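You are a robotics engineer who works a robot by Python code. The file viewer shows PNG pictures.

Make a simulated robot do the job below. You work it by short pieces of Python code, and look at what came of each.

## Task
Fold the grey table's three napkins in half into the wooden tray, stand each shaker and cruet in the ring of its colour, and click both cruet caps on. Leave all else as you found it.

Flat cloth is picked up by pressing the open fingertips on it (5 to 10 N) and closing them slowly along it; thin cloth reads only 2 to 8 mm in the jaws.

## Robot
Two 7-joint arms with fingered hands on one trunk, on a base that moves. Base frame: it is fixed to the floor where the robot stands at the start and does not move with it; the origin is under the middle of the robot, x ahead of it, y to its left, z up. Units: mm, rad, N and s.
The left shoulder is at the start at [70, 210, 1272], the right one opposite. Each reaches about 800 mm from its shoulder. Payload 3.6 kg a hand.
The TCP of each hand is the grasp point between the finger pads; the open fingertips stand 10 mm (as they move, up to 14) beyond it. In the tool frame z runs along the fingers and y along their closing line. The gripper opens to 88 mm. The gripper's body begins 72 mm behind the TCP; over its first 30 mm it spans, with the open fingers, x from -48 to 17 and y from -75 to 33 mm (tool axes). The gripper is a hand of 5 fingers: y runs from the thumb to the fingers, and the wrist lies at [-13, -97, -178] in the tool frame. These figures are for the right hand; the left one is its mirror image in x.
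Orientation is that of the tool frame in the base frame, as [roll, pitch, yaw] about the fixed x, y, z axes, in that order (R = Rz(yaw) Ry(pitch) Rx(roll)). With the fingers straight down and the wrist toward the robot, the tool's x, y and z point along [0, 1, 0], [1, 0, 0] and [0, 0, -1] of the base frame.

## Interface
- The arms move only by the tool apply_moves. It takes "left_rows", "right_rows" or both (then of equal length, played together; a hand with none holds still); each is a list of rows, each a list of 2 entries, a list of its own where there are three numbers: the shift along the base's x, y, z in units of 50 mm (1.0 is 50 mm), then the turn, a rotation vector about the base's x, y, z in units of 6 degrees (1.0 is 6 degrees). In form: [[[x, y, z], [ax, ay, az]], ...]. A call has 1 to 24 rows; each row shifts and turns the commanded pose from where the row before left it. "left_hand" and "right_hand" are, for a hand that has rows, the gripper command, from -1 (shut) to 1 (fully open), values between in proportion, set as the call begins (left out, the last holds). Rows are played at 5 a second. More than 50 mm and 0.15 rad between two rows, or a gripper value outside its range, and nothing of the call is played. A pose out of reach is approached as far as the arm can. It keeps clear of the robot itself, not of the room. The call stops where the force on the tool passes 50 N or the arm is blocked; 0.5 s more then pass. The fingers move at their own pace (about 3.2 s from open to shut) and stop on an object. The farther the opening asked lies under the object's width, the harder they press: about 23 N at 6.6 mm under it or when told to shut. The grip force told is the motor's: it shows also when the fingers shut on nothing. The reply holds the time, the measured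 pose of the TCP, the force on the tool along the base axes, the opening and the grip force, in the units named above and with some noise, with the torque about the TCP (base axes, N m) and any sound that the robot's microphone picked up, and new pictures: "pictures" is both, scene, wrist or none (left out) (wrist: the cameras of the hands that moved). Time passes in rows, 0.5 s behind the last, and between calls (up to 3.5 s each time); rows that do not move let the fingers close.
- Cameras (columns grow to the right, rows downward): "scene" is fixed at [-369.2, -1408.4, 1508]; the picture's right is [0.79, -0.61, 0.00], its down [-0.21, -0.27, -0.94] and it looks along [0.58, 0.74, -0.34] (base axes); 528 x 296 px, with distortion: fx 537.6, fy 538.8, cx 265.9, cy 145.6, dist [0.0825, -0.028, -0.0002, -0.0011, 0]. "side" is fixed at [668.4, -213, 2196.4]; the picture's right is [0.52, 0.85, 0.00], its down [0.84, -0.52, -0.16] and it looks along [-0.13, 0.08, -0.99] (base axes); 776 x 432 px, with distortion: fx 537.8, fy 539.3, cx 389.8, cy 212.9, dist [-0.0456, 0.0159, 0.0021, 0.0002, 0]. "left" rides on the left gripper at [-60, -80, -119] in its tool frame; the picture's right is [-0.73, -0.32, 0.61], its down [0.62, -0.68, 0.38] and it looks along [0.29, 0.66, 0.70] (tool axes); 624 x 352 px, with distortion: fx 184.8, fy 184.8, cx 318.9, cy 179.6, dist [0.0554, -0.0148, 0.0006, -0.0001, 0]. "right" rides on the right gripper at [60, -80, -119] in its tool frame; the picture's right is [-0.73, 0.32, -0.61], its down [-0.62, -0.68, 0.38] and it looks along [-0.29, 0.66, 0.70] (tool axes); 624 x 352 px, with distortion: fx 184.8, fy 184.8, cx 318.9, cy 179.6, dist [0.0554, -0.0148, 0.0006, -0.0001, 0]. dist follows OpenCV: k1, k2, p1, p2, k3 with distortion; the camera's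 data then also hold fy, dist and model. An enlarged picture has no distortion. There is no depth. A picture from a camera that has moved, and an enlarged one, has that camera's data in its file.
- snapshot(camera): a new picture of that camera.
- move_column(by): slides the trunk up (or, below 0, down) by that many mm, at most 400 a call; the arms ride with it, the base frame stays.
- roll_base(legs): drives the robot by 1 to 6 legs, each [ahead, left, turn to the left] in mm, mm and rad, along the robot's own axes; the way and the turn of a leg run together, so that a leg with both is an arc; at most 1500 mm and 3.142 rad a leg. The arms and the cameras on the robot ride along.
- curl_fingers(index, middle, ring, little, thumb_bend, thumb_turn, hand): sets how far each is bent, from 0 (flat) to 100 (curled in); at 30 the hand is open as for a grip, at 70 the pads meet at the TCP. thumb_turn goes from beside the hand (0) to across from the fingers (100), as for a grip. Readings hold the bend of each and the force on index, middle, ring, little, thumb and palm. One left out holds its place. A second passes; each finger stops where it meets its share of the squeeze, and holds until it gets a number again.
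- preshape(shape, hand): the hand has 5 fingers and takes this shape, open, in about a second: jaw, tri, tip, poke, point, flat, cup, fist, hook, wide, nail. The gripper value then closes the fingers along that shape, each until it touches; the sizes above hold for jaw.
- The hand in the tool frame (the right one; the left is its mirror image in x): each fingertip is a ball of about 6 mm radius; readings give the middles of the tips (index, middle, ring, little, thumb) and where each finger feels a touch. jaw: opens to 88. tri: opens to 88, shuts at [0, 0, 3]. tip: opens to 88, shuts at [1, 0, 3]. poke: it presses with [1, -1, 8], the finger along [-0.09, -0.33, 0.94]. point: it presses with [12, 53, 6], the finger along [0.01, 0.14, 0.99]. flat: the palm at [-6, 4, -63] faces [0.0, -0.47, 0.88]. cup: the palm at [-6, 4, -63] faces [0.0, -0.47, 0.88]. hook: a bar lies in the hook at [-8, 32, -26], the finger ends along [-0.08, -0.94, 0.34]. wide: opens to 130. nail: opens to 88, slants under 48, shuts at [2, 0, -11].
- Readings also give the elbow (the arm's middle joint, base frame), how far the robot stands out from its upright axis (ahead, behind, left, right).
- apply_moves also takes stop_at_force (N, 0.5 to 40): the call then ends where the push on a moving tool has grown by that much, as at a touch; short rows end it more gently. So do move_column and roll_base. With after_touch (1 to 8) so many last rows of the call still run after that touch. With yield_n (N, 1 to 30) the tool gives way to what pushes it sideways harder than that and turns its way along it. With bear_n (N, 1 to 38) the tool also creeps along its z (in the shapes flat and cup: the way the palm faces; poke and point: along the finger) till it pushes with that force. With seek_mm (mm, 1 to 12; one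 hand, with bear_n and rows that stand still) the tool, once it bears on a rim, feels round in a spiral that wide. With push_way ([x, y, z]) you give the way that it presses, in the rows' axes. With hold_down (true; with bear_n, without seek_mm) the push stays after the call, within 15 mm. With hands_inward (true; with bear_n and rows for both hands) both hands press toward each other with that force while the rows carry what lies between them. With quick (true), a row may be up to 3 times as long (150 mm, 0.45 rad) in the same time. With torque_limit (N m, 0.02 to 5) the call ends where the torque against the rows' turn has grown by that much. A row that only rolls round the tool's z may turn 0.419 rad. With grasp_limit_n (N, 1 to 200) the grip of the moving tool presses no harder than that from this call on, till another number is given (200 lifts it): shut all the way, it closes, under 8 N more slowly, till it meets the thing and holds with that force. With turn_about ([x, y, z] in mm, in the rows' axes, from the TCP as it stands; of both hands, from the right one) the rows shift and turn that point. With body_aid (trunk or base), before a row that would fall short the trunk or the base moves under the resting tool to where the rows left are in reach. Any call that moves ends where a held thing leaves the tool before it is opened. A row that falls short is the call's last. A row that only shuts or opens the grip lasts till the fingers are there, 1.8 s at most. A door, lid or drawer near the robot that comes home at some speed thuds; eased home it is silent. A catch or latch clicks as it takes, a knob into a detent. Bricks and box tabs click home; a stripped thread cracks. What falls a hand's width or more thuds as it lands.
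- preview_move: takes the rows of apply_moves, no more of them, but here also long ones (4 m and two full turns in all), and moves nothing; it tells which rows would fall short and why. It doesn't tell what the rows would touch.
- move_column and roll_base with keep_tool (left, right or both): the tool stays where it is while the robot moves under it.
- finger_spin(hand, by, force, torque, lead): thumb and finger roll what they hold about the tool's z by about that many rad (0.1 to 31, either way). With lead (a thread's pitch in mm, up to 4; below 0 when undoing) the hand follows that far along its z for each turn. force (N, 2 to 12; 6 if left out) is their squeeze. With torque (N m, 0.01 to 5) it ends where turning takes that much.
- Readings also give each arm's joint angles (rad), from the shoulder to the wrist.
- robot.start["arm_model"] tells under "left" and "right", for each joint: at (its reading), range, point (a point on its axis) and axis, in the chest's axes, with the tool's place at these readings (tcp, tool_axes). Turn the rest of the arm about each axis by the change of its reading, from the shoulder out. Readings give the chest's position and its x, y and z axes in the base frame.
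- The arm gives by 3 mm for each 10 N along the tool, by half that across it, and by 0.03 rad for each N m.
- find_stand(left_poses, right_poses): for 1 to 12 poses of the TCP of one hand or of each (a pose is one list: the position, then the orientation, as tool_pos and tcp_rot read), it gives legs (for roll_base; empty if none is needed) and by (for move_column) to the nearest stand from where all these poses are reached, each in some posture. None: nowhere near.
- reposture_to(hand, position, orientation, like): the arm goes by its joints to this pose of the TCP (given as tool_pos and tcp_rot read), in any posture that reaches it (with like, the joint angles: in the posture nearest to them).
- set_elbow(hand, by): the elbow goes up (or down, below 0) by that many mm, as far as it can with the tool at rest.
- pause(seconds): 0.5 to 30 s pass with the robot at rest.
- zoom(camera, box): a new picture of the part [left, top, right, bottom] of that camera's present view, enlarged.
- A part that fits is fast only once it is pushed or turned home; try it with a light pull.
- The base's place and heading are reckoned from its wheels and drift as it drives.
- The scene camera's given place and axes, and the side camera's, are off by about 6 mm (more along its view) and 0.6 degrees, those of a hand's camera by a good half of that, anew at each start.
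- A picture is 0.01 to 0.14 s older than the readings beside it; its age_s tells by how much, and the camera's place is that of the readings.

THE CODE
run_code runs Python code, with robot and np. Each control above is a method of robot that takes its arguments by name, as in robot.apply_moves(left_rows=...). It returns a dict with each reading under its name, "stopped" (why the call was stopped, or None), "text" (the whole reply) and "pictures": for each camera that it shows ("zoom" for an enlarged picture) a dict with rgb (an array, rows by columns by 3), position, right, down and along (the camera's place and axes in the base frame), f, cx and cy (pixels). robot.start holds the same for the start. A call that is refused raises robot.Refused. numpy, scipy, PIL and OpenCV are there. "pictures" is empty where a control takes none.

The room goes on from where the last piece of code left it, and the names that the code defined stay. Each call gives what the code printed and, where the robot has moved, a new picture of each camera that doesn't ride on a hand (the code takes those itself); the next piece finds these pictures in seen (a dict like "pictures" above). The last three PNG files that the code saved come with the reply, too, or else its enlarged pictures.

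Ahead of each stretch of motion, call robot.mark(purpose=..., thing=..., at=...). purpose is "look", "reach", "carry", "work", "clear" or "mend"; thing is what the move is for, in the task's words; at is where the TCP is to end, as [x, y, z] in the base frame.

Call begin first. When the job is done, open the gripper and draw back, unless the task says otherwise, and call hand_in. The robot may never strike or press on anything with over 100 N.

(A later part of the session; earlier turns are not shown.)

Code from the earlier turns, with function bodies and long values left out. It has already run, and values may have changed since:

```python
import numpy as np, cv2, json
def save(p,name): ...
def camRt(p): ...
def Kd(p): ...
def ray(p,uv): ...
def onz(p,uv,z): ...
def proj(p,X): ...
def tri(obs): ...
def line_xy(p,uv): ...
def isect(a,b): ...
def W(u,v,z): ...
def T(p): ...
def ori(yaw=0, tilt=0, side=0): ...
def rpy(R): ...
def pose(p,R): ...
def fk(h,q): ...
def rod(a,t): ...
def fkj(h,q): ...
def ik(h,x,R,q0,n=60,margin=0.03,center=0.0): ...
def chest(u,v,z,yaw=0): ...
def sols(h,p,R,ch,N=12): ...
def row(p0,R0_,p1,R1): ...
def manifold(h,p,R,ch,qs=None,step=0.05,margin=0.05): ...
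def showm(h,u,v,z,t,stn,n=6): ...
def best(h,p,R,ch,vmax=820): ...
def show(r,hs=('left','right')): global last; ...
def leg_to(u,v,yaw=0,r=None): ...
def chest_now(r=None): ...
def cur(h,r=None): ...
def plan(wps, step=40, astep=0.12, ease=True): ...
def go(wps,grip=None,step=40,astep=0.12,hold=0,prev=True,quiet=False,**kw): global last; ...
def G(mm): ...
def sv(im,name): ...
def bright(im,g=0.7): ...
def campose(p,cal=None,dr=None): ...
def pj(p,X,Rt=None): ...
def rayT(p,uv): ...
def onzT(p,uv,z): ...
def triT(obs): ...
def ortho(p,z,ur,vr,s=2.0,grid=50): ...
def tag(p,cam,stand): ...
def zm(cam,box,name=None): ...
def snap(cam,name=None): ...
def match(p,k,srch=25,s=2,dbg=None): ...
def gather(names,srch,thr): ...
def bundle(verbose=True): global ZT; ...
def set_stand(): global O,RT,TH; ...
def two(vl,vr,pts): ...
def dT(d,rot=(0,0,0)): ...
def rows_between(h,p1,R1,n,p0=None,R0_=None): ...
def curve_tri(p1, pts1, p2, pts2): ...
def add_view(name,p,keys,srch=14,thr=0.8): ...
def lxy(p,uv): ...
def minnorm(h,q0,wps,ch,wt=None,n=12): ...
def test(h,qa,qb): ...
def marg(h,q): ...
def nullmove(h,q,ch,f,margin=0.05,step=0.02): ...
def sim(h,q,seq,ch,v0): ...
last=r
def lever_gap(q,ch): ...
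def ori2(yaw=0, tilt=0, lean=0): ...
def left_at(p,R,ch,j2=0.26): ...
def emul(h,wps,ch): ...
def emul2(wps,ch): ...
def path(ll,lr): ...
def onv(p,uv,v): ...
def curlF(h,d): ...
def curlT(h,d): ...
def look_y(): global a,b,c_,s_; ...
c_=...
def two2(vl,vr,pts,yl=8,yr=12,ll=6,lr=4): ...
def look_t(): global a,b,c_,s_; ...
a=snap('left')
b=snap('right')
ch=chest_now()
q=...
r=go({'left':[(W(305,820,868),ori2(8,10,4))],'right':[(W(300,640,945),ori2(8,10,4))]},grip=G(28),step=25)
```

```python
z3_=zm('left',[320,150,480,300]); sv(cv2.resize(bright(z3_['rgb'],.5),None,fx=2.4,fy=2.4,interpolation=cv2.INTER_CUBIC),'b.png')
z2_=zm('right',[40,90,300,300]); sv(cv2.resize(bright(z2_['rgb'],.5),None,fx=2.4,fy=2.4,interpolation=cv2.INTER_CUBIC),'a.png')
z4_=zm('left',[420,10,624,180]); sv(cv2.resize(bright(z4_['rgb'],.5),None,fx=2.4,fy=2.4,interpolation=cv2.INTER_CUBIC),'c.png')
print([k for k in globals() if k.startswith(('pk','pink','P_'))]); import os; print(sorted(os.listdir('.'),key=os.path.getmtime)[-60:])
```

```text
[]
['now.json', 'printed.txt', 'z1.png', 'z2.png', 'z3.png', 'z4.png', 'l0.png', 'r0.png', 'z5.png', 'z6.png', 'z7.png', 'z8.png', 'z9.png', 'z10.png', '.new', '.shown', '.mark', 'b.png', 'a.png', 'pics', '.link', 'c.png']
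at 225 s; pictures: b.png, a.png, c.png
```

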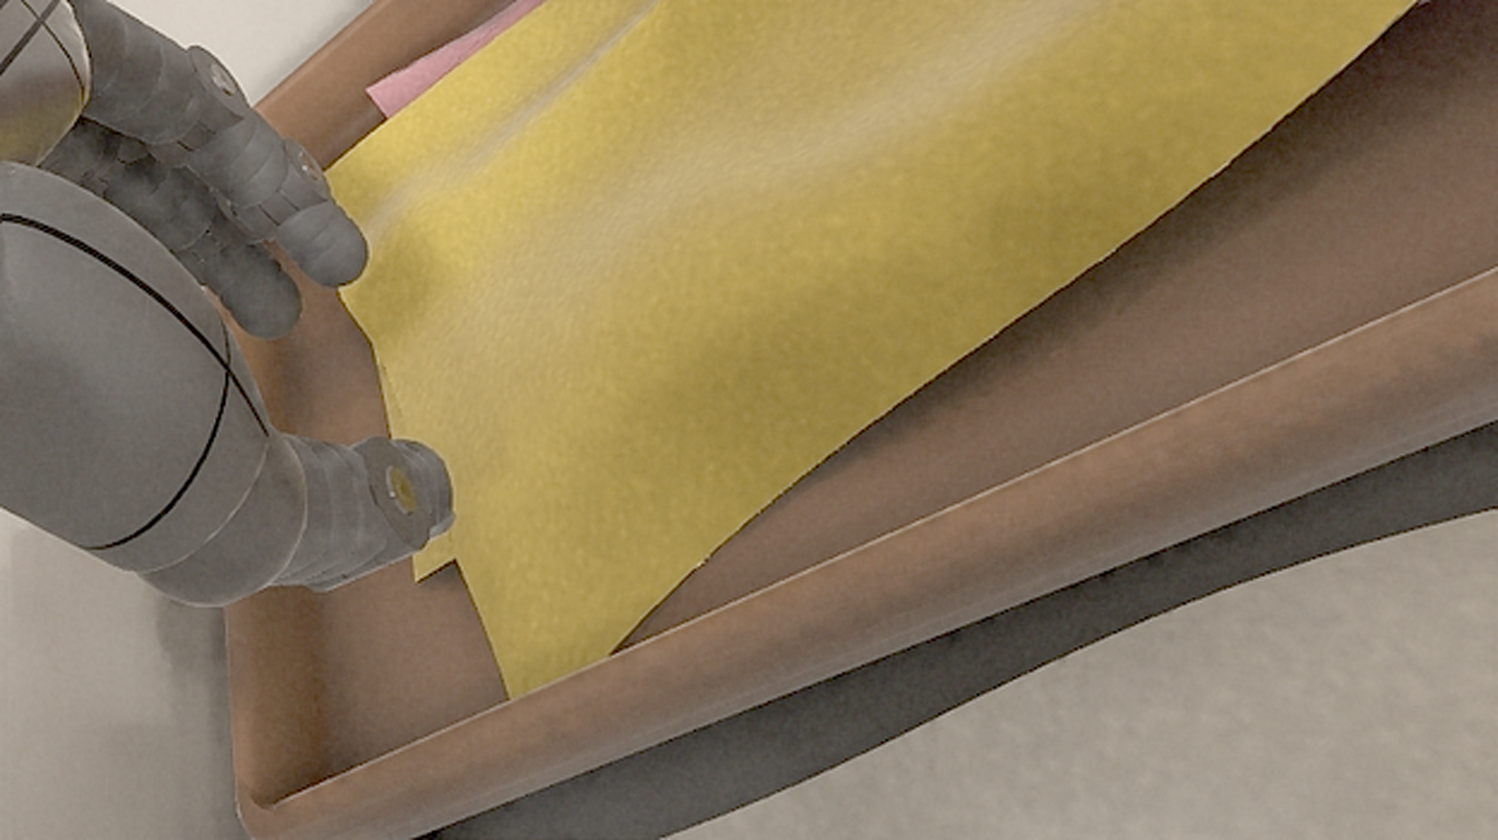

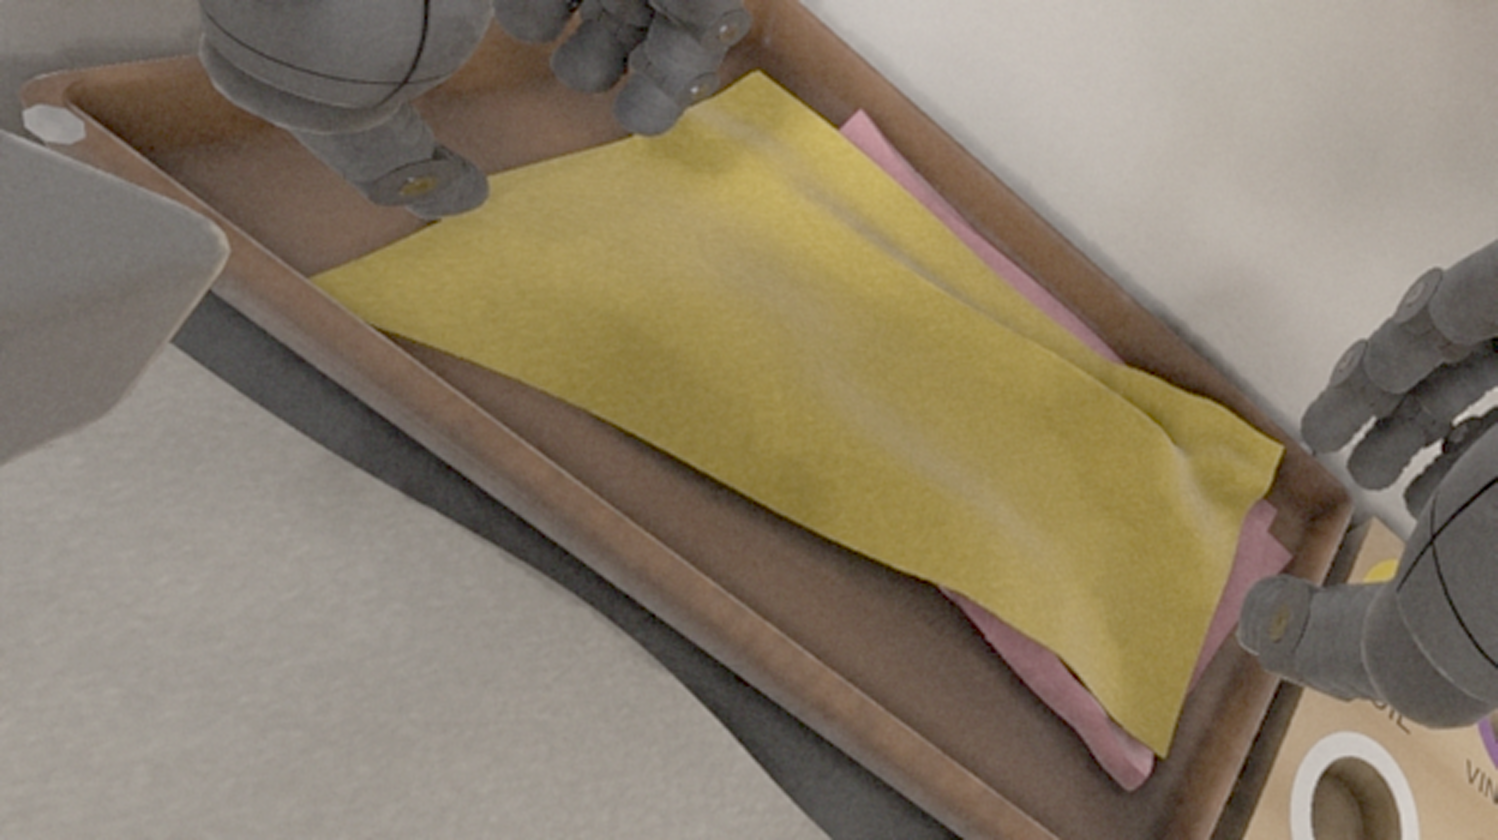

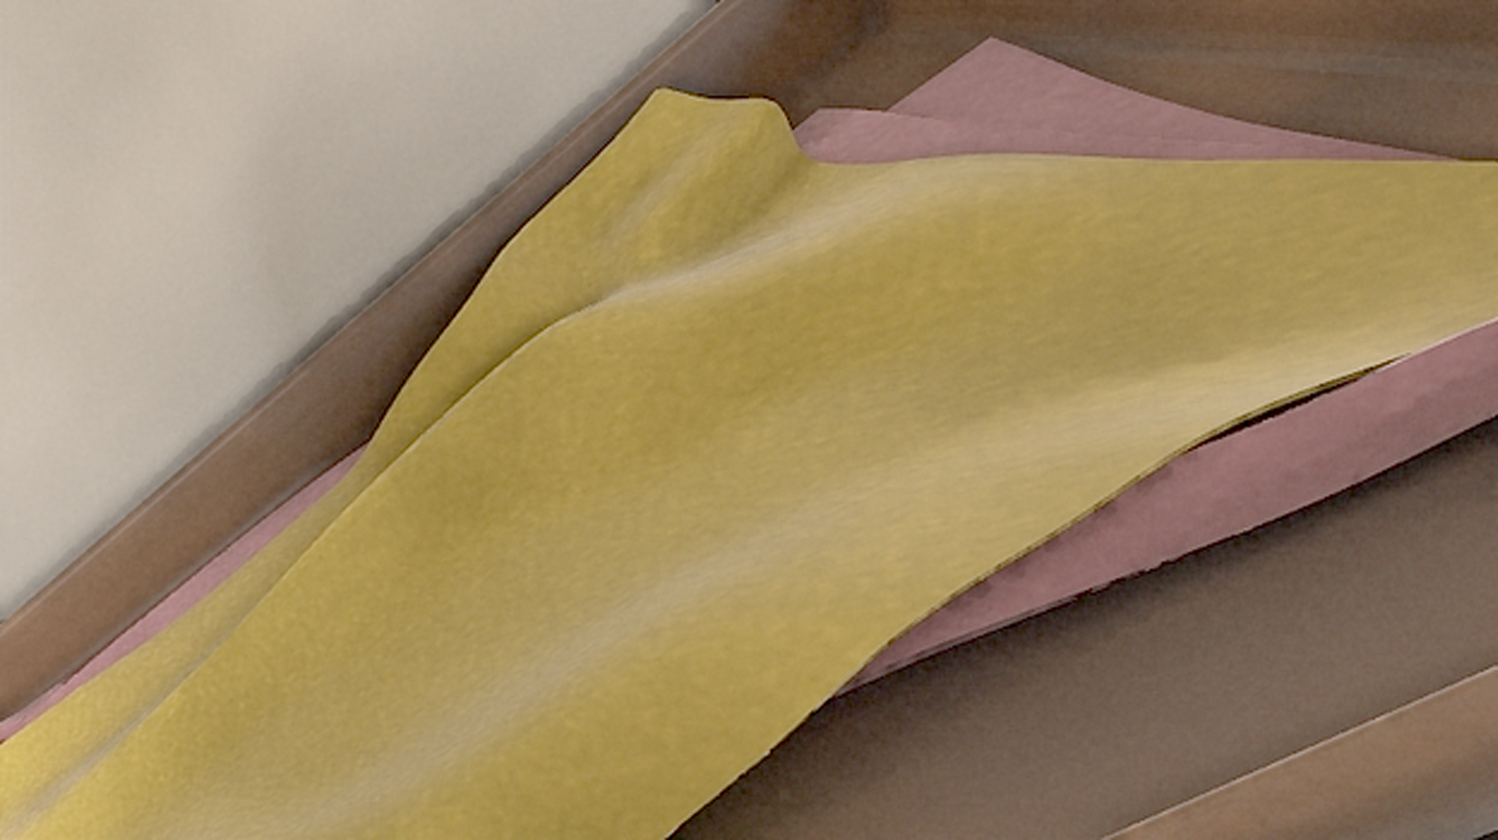

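```python
robot.mark(purpose='work',thing='yellow napkin',at=list(map(float,W(247,813,817))))
Rl=ori2(8,-2,1)
r=go({'left':[(W(262,815,858),ori2(8,0,2)),(W(247,813,845),Rl),(W(247,813,826),Rl)]},grip=G(56),step=[14,8,8],stop_at_force=6,quiet=True)
def tipsT(h,r=None):
    r=r or last; p,R=cur(h,r); return np.array([T(p+R@np.array(t)) for t in r[h+'_fingertips']])
print(tipsT('left'), last['left_wrist_force'])
r=go({'left':[(W(247,813,815.5),Rl)]},step=2,stop_at_force=3)
print(tipsT('left'))
look_t()
```

```text
[[281.72 813.67 822.49]
 [278.62 827.78 822.72]
 [277.33 841.16 825.99]
 [277.93 854.06 836.29]
 [211.97 807.95 824.54]] [0.0, -0.7, 0.6]
stopped: stopped in row 7 (left hand): the force on the tool changed by as much as was asked; the commanded pose now lies on the row's line, as far along as the tool got t 230.9
left T [247.24 813.27 817.1 ] rot [-3.107, -0.014, 1.595] F [-0.2, -0.9, 2.1] open 56.5 grip 0.1 ff [0.0, 0.1, 0.0, 0.0, 0.0, 0.1] elbow [-110.  784. 1124.] q [0.363, 0.321, -0.611, 1.04, 0.377, -0.611, 0.168]
base [186.2, -4.5, 0.263] chest [-183.02  442.5  1392.4 ]
left joints allow a turn about the tool's z of: [0.873, -1.222] | stops so far: 1 | stopped in row 7 (left hand): the force on the tool changed by as much as was asked; the commanded pose now lies on the row's line, as far along as the tool got
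[[281.82 813.56 812.85]
 [278.76 827.27 812.58]
 [277.43 841.07 816.16]
 [278.08 854.05 826.36]
 [212.07 807.84 815.22]]
at 231 s; pictures: scene, side, c.png, b.png, a.png
```

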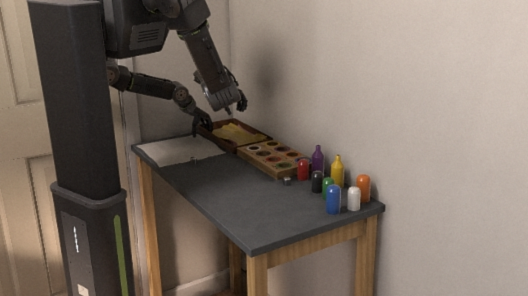

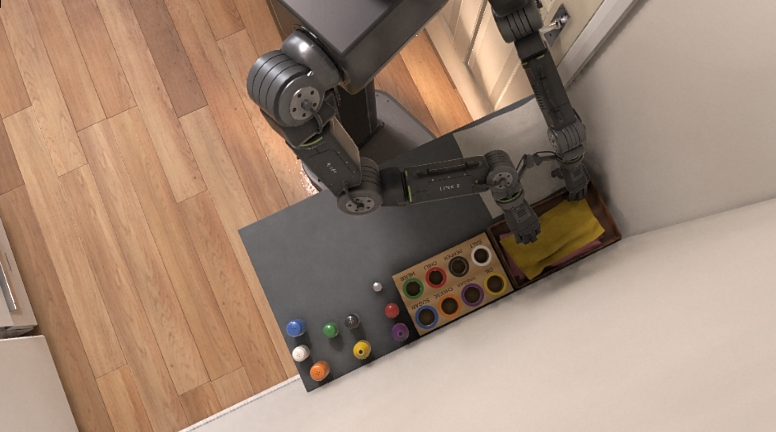

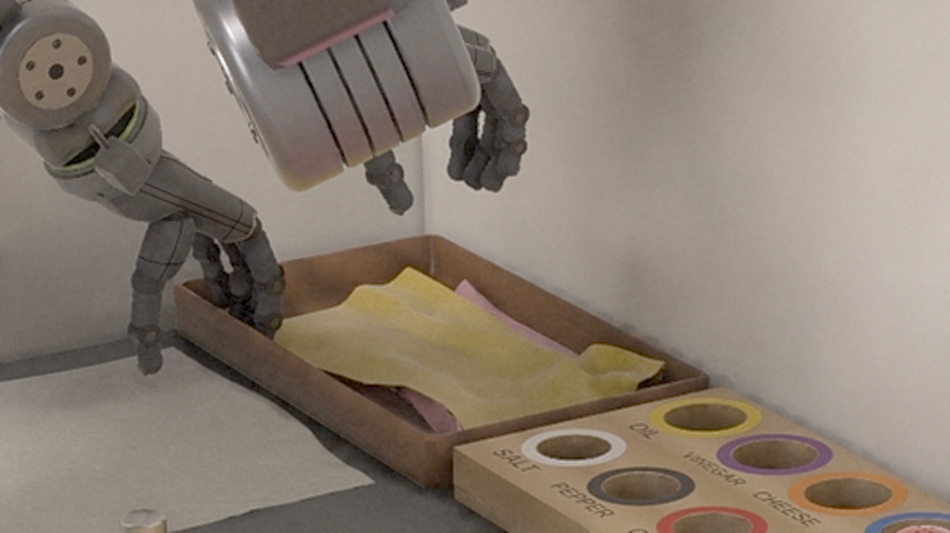

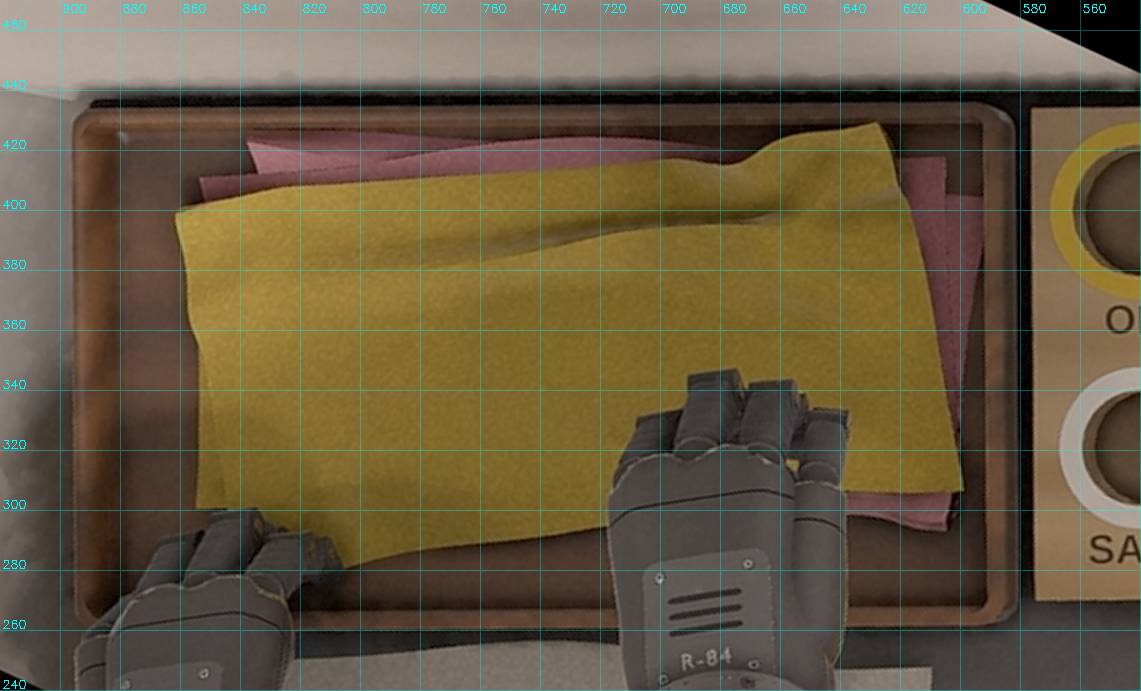

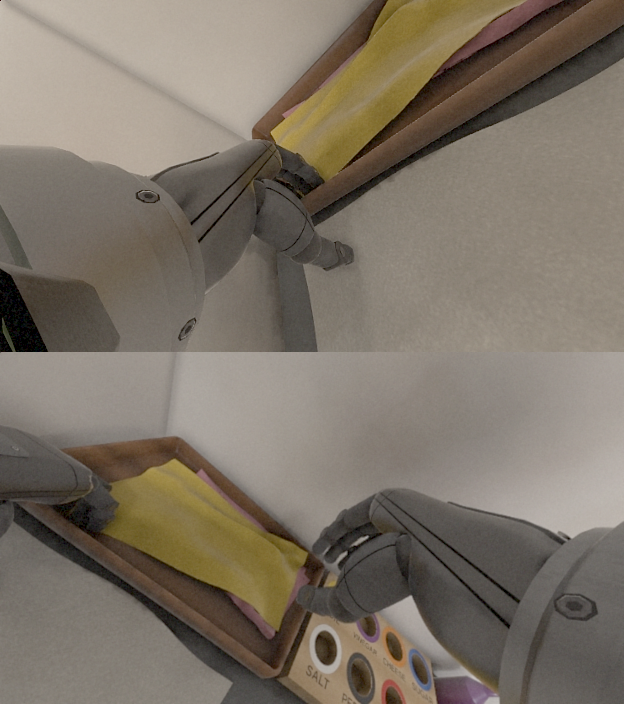

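```python
robot.mark(purpose='work',thing='yellow napkin',at=list(map(float,W(266,822,817))))
r=go({'left':[(W(266,822,816.8),Rl)]},step=5)
print(tipsT('left'))
look_t()
```

```text
stopped: None t 232.5
left T [265.11 821.49 816.8 ] rot [-3.108, -0.014, 1.595] F [-1.0, -0.4, 2.5] open 56.8 grip 0.2 ff [0.0, 0.1, 0.0, 0.0, 0.0, 0.1] elbow [ -87.  783. 1132.] q [0.438, 0.288, -0.627, 0.916, 0.431, -0.576, 0.112]
base [186.2, -4.5, 0.263] chest [-183.01  442.4  1392.4 ]
left joints allow a turn about the tool's z of: [0.349, -1.222] | stops so far: 1
[[299.69 821.78 812.58]
 [296.9  836.63 813.02]
 [295.31 849.29 815.89]
 [295.94 862.26 826.09]
 [229.94 816.06 814.89]]
at 232 s; pictures: scene, side, c.png, b.png, a.png
```

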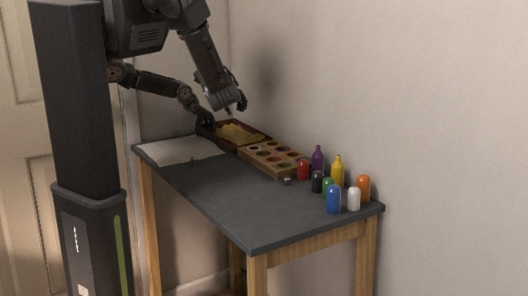

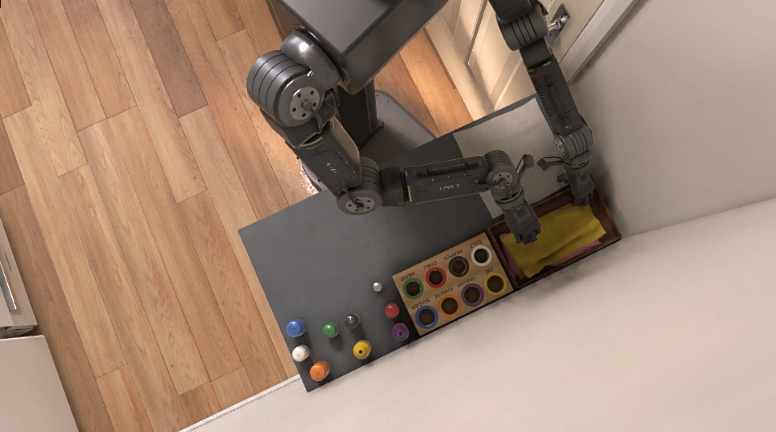

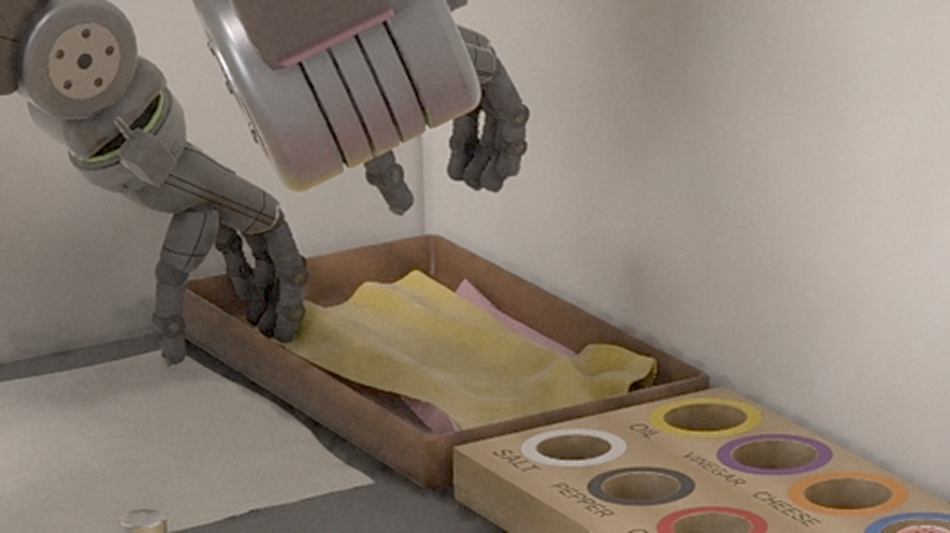

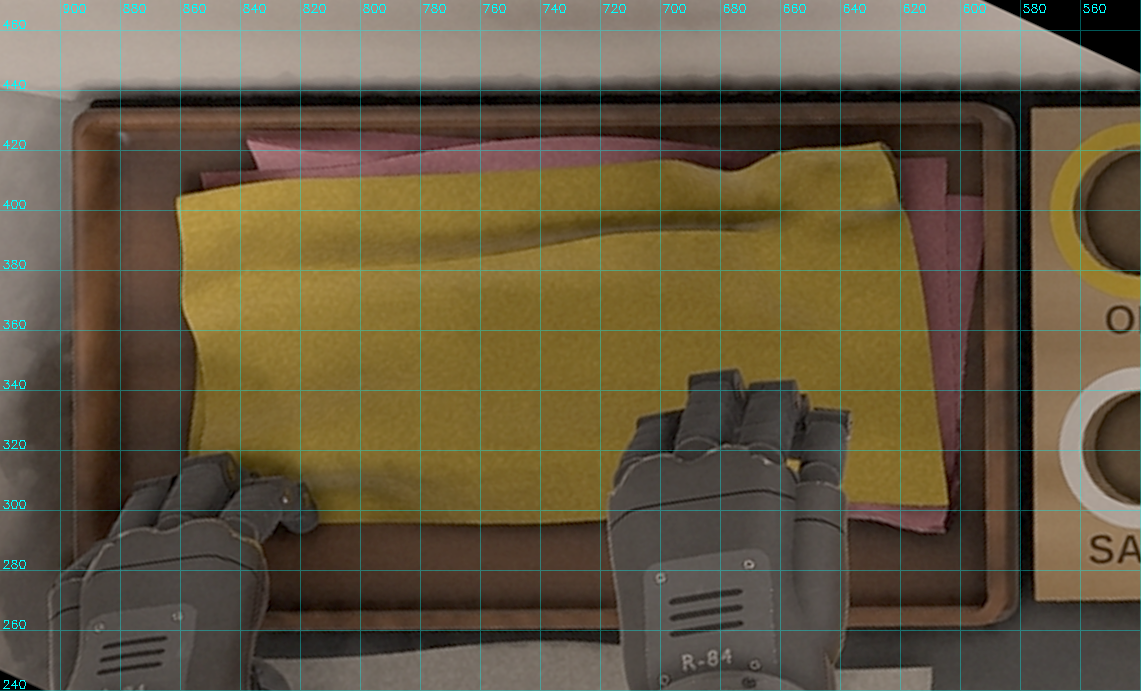

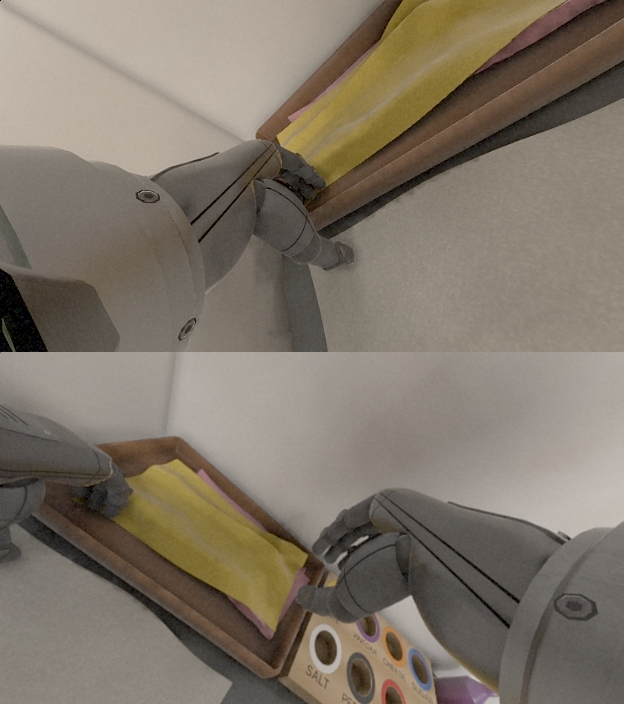

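```python
robot.mark(purpose='clear',thing='yellow napkin',at=list(map(float,W(235,822,862))))
r=go({'left':[(W(265,822,835),Rl),(W(256,822,856),Rl),(W(232,822,864),ori2(6,0,3))],'right':[(W(285,642,935),ori2(7,8,4)),(W(258,645,915),ori2(5,4,4)),(W(225,648,890),ori2(3,0,4))]},step=[10,18,25])
look_t()
```

```text
stopped: None t 234.4
left T [232.77 822.56 862.9 ] rot [-3.14, -0.051, 1.564] F [-0.4, -0.6, 0.4] open 57.2 grip 0.1 ff [0.0, 0.0, 0.1, 0.0, 0.0, 0.0] elbow [-146.  806. 1125.] q [0.279, 0.436, -0.583, 1.332, 0.344, -0.742, 0.211]
right T [224.83 648.38 889.7 ] rot [3.14, -0.066, 1.512] F [0.1, -0.4, 0.8] open 28.2 grip 0.0 ff [0.1, 0.0, 0.0, 0.0, 0.0, 0.0] elbow [  46.  338. 1105.] q [0.302, -0.019, -0.96, 1.344, -0.38, -1.3, 1.374]
base [186.2, -4.5, 0.263] chest [-183.08  443.   1392.4 ]
left joints allow a turn about the tool's z of: [1.396, -0.698] | right joints allow a turn about the tool's z of: [0.175, -1.571] | stops so far: 1
at 234 s; pictures: scene, side, c.png, b.png, a.png
```

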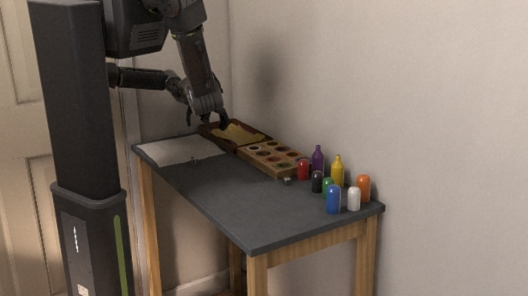

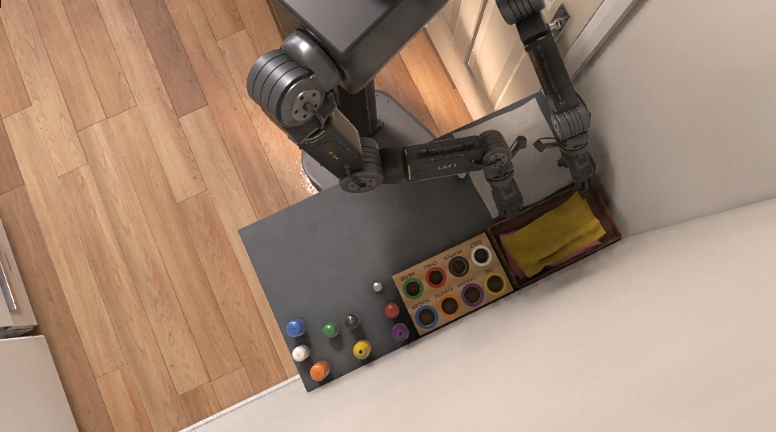

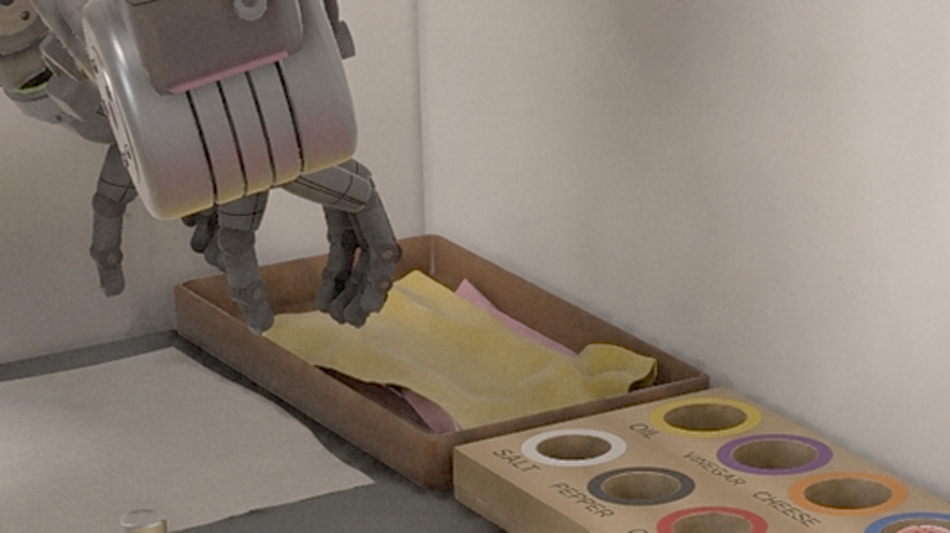

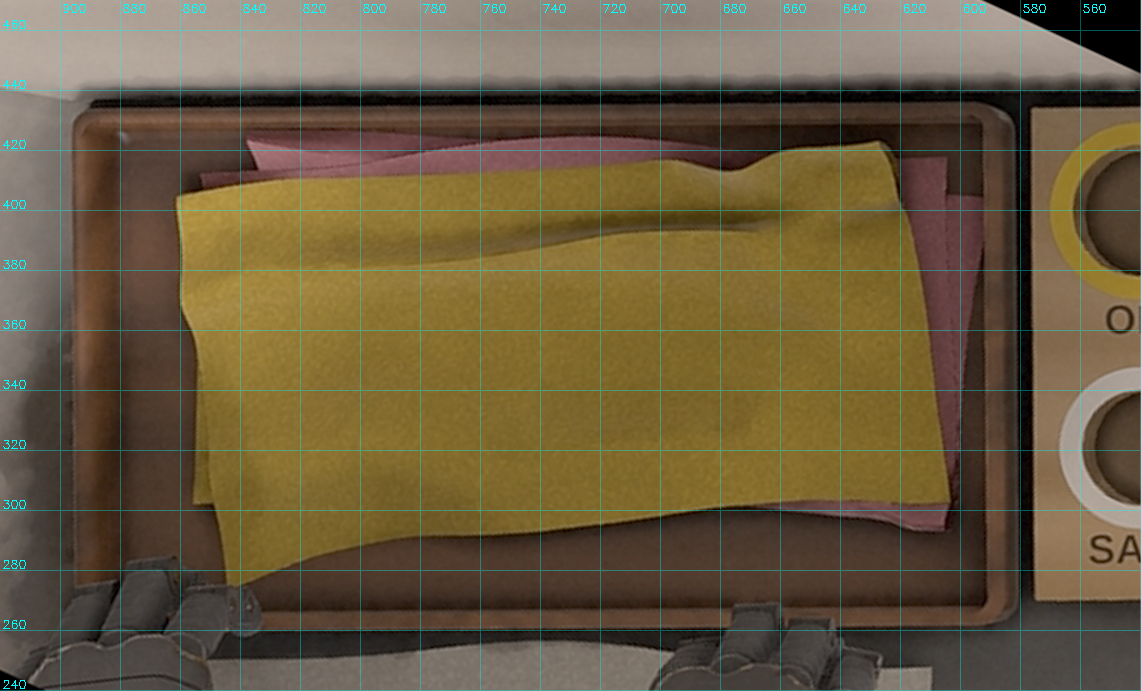

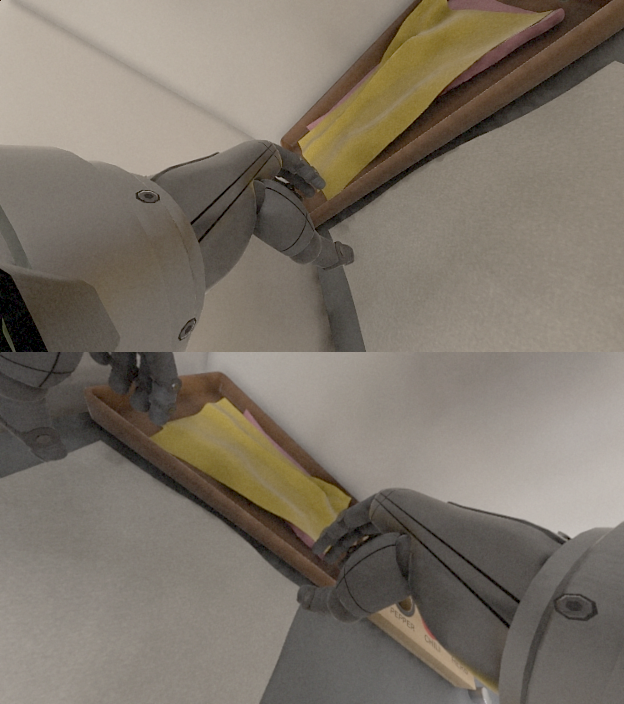

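```python
ch=chest_now(); q0=np.array(last['left_joint angles']); print('now',lever_gap(q0,ch))
for z in (860,812):
  for j2 in (0.1,0.2,0.26,0.35,0.45):
    q,e=left_at(W(124,822,z),ori2(0,0,8),ch,j2)
    if q is not None: print(z,j2,q.round(2),e.round(),round(lever_gap(q,ch)))
s_=zm('side',[430,70,620,240]); sv(ortho(s_,802.3,(-40,290),(560,920),2.5,grid=20),'b.png')
```

```text
now 75.57433270324233
860 0.1 [-0.18  0.1   0.07  1.67  0.31 -0.87 -0.56] [-233.  685. 1087.] 95
860 0.2 [-0.18  0.2  -0.03  1.67  0.31 -0.84 -0.43] [-243.  711. 1091.] 87
860 0.26 [-0.18  0.26 -0.09  1.67  0.31 -0.82 -0.35] [-248.  727. 1094.] 81
860 0.35 [-0.16  0.35 -0.18  1.67  0.31 -0.79 -0.22] [-253.  751. 1101.] 74
860 0.45 [-0.14  0.45 -0.28  1.67  0.29 -0.76 -0.07] [-255.  778. 1111.] 66
812 0.1 [-0.14  0.1   0.05  1.47  0.35 -0.71 -0.62] [-222.  689. 1086.] 93
812 0.2 [-0.14  0.2  -0.07  1.47  0.34 -0.67 -0.46] [-231.  715. 1090.] 84
812 0.26 [-0.13  0.26 -0.14  1.47  0.33 -0.65 -0.37] [-235.  730. 1093.] 77
812 0.35 [-0.11  0.35 -0.25  1.47  0.31 -0.62 -0.21] [-238.  754. 1100.] 67
812 0.45 [-0.08  0.45 -0.38  1.47  0.27 -0.59 -0.03] [-239.  781. 1110.] 56
at 234 s; pictures: b.png
```

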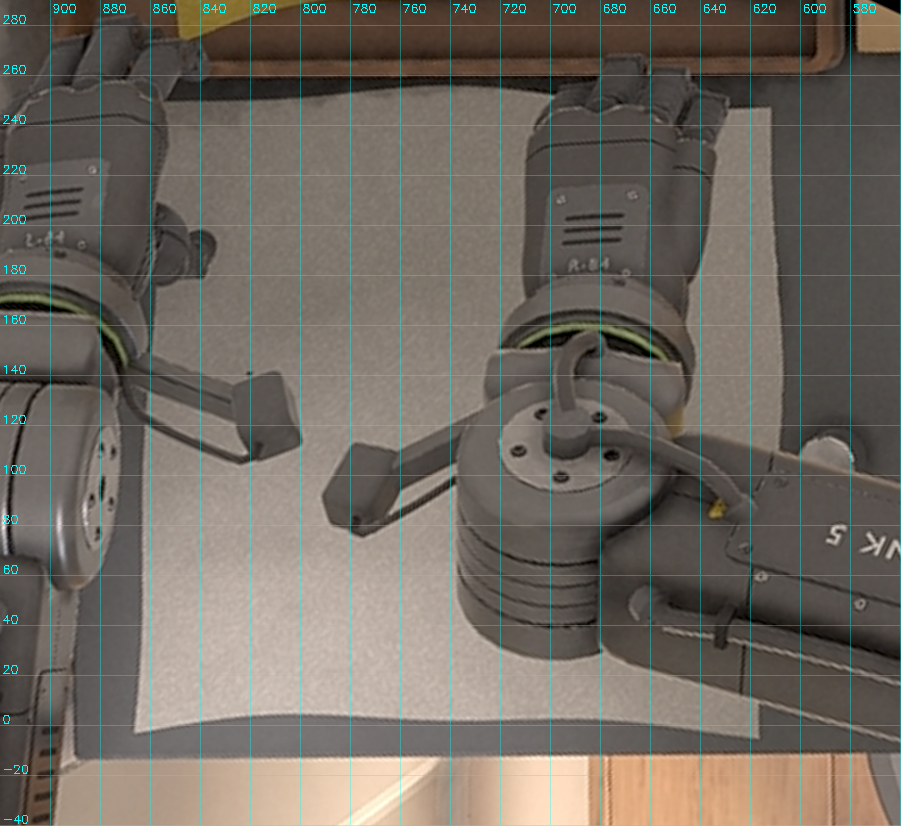

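```python
qt,e=left_at(W(124,822,862),ori2(0,0,8),ch,0.2)
for s in np.linspace(0,1,6):
    q=q0+(qt-q0)*s; x,R,pts,J=fkj('left',q); print(T(ch[1]@x+ch[0]).round(),T(ch[1]@pts[3]+ch[0]).round(),round(lever_gap(q,ch)))
for q,e,err in minnorm('left',qt,[(W(124,822,811),ori2(0,0,8)),(W(124,820,880),ori2(0,0,8)),(W(130,820,960),ori2(0,8,8)),(W(250,818,990),ori2(4,20,8)),(W(405,818,965),ori2(8,33,6))],ch): print(q.round(2),e.round(),round(lever_gap(q,ch)),round(err,1))
for yaw,tl in ((0,0),(6,0),(10,0)):
    w=[(W(124,650,850),ori2(yaw,tl,4)),(W(124,650,811),ori2(yaw,tl,4)),(W(124,652,880),ori2(yaw,tl+3,4)),(W(130,652,960),ori2(yaw,15,4))]
    for q,e,err in minnorm('right',last['right_joint angles'],w,ch): print(yaw,q.round(2),e.round(),round(err,1))
    print(emul2({'right':w},ch))
```

```text
[231. 823. 863.] [-146.  809. 1125.] 76
[219. 808. 864.] [-163.  790. 1113.] 75
[203. 802. 865.] [-181.  771. 1103.] 81
[183. 803. 865.] [-201.  751. 1096.] 87
[157. 810. 864.] [-222.  731. 1092.] 90
[124. 822. 862.] [-244.  711. 1091.] 87
[-0.14  0.19 -0.05  1.46  0.34 -0.67 -0.48] [-230.  712. 1089.] 85 0.0
[-0.19  0.2  -0.02  1.75  0.3  -0.9  -0.41] [-247.  710. 1091.] 92 0.0
[-0.25  0.23  0.03  2.02  0.36 -0.98 -0.38] [-266.  712. 1095.] 115 0.0
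[ 0.02  0.07 -0.02  1.78  0.23 -0.81 -0.34] [-174.  697. 1087.] 137 0.0
[ 0.45 -0.05 -0.07  0.99  0.24 -0.22 -0.36] [ -44.  707. 1129.] 185 0.0
0 [ 0.14 -0.09 -1.08  1.29 -0.57 -1.33  1.59] [ -11.  343. 1094.] 0.0
0 [ 0.16 -0.13 -1.08  1.1  -0.6  -1.21  1.69] [ -10.  357. 1098.] 0.0
0 [ 0.1  -0.09 -1.07  1.4  -0.65 -1.4   1.54] [ -20.  340. 1093.] 0.0
0 [-0.07 -0.17 -0.97  1.61 -1.02 -1.41  1.35] [ -76.  342. 1094.] 0.0
right(row 4: the arm would meet the robot's body; short by 49.0 mm and 0.12
6 [ 0.14 -0.05 -1.1   1.33 -0.54 -1.28  1.52] [  -5.  332. 1093.] 0.0
6 [ 0.16 -0.09 -1.11  1.14 -0.57 -1.16  1.61] [  -5.  345. 1096.] 0.0
6 [ 0.14 -0.03 -1.11  1.44 -0.58 -1.36  1.49] [  -7.  328. 1092.] 0.0
6 [-0.01 -0.08 -1.04  1.66 -0.91 -1.41  1.32] [ -52.  324. 1089.] 0.0
ok
10 [ 0.15 -0.02 -1.11  1.36 -0.51 -1.25  1.46] [  -0.  325. 1092.] 0.0
10 [ 0.17 -0.06 -1.12  1.17 -0.54 -1.12  1.55] [  -1.  338. 1095.] 0.0
10 [ 0.14 -0.01 -1.12  1.47 -0.55 -1.33  1.44] [  -2.  320. 1091.] 0.0
10 [ 0.04 -0.02 -1.1   1.7  -0.83 -1.41  1.32] [ -31.  312. 1087.] 0.0
ok
at 234 s; pictures: scene, side
```

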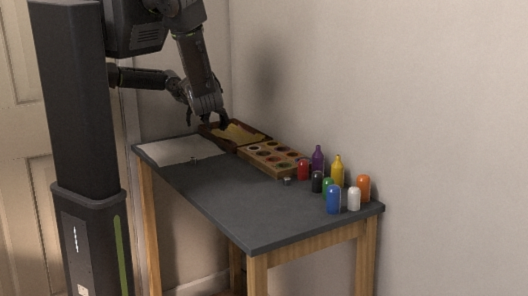

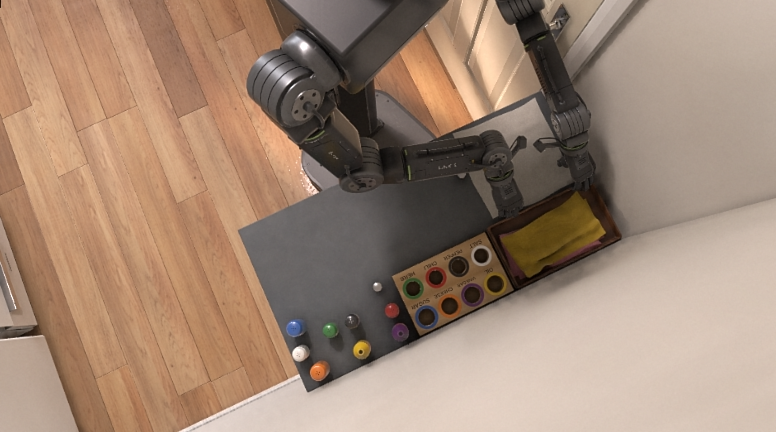

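```python
robot.mark(purpose='reach',thing='grey napkin',at=list(map(float,W(124,652,825))))
RR=ori2(3,2,4); RL=ori2(0,2,8)
r=go({'right':[(W(170,650,872),ori2(3,1,4)),(W(132,652,848),RR),(W(124,652,825),RR)]},step=22,quiet=True)
robot.mark(purpose='reach',thing='grey napkin',at=list(map(float,W(124,822,816))))
qt,e=left_at(W(124,822,856),RL,ch,0.2)
r=robot.reposture_to(hand='left',position=list(map(float,W(124,822,856))),orientation=list(map(float,rpy(RL))),like=list(map(float,qt))); show(r)
print(lever_gap(np.array(r['left_joint angles']),chest_now()))
```

```text
stopped: None t 238.7
left T [124.42 821.95 855.9 ] rot [3.108, -0.138, 1.46] F [0.0, -1.5, 0.3] open 57.2 grip 0.0 ff [0.1, 0.0, 0.0, 0.0, 0.1, 0.0] elbow [-250.  714. 1093.] q [-0.192, 0.223, -0.042, 1.656, 0.342, -0.77, -0.424]
right T [123.46 651.8  825.3 ] rot [3.112, -0.075, 1.503] F [-0.1, -0.4, 0.5] open 28.2 grip 0.0 ff [0.0, 0.0, 0.0, 0.0, 0.0, 0.1] elbow [  28.  346. 1102.] q [0.288, -0.051, -1.326, 1.176, -0.429, -1.309, 1.791]
base [186.2, -4.5, 0.263] chest [-184.24  442.66 1392.8 ]
stops so far: 1
80.90043874428643
at 239 s; pictures: scene, side
```

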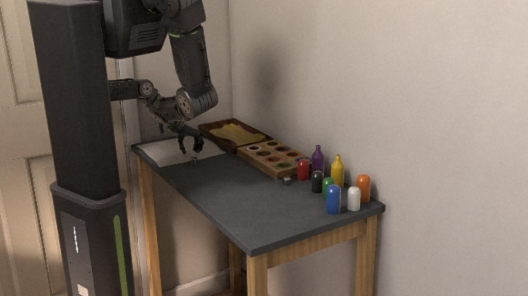

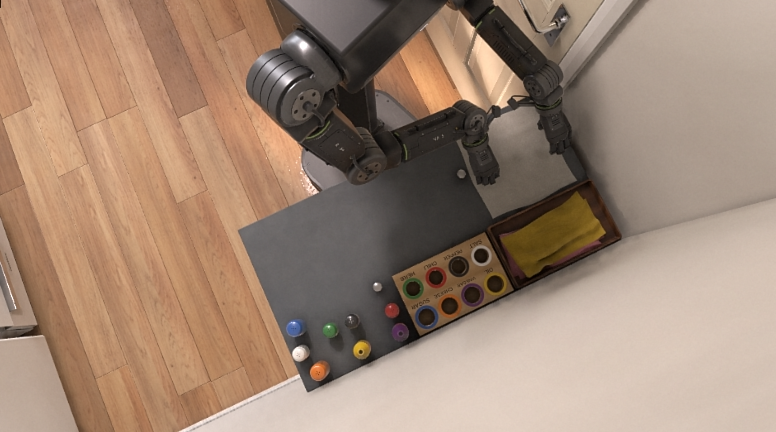

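```python
r=go({'left':[(W(124,822,815),RL)],'right':[(W(124,652,815),RR)]},grip=G(28),step=9,stop_at_force=8)
print(tipsT('left'));print(tipsT('right')); print(lever_gap(np.array(last['left_joint angles']),chest_now()))
def look_g():
    global s_,c_,a,b
    s_=zm('side',[430,70,620,240]); sv(ortho(s_,802.3,(-40,290),(560,920),2.5,grid=20),'b.png')
    c_=zm('scene',[125,110,245,180]); sv(cv2.resize(bright(c_['rgb'],.6),None,fx=1.6,fy=1.6,interpolation=cv2.INTER_CUBIC),'c.png')
    a=snap('left'); b=snap('right'); sv(np.vstack([bright(a['rgb']),bright(b['rgb'])]),'a.png')
look_g()
```

```text
stopped: None t 241.1
left T [123.62 821.85 815.  ] rot [3.108, -0.138, 1.46] F [-0.2, -1.0, -0.1] open 27.7 grip 0.0 ff [0.0, 0.1, 0.0, 0.0, 0.0, 0.0] elbow [-239.  715. 1092.] q [-0.155, 0.218, -0.072, 1.484, 0.372, -0.634, -0.466]
right T [124.01 652.26 815.  ] rot [3.105, -0.068, 1.512] F [0.4, 0.0, 0.2] open 28.2 grip 0.1 ff [0.1, 0.0, 0.0, 0.0, 0.0, 0.1] elbow [  42.  354. 1108.] q [0.354, -0.056, -1.44, 1.117, -0.353, -1.302, 1.874]
base [186.2, -4.5, 0.263] chest [-184.24  442.66 1392.3 ]
left joints allow a turn about the tool's z of: [3.316, -0.349] | right joints allow a turn about the tool's z of: [0.0, -2.793] | stops so far: 1
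[[142.94 818.34 811.92]
 [142.87 830.68 813.94]
 [143.22 844.41 818.28]
 [145.09 857.5  830.97]
 [102.74 822.5  811.06]]
[[143.57 658.17 813.95]
 [144.31 644.09 811.98]
 [144.38 630.85 813.26]
 [147.58 616.44 824.19]
 [103.34 651.19 811.94]]
79.99202221964708
at 241 s; pictures: scene, side, b.png, c.png, a.png
```

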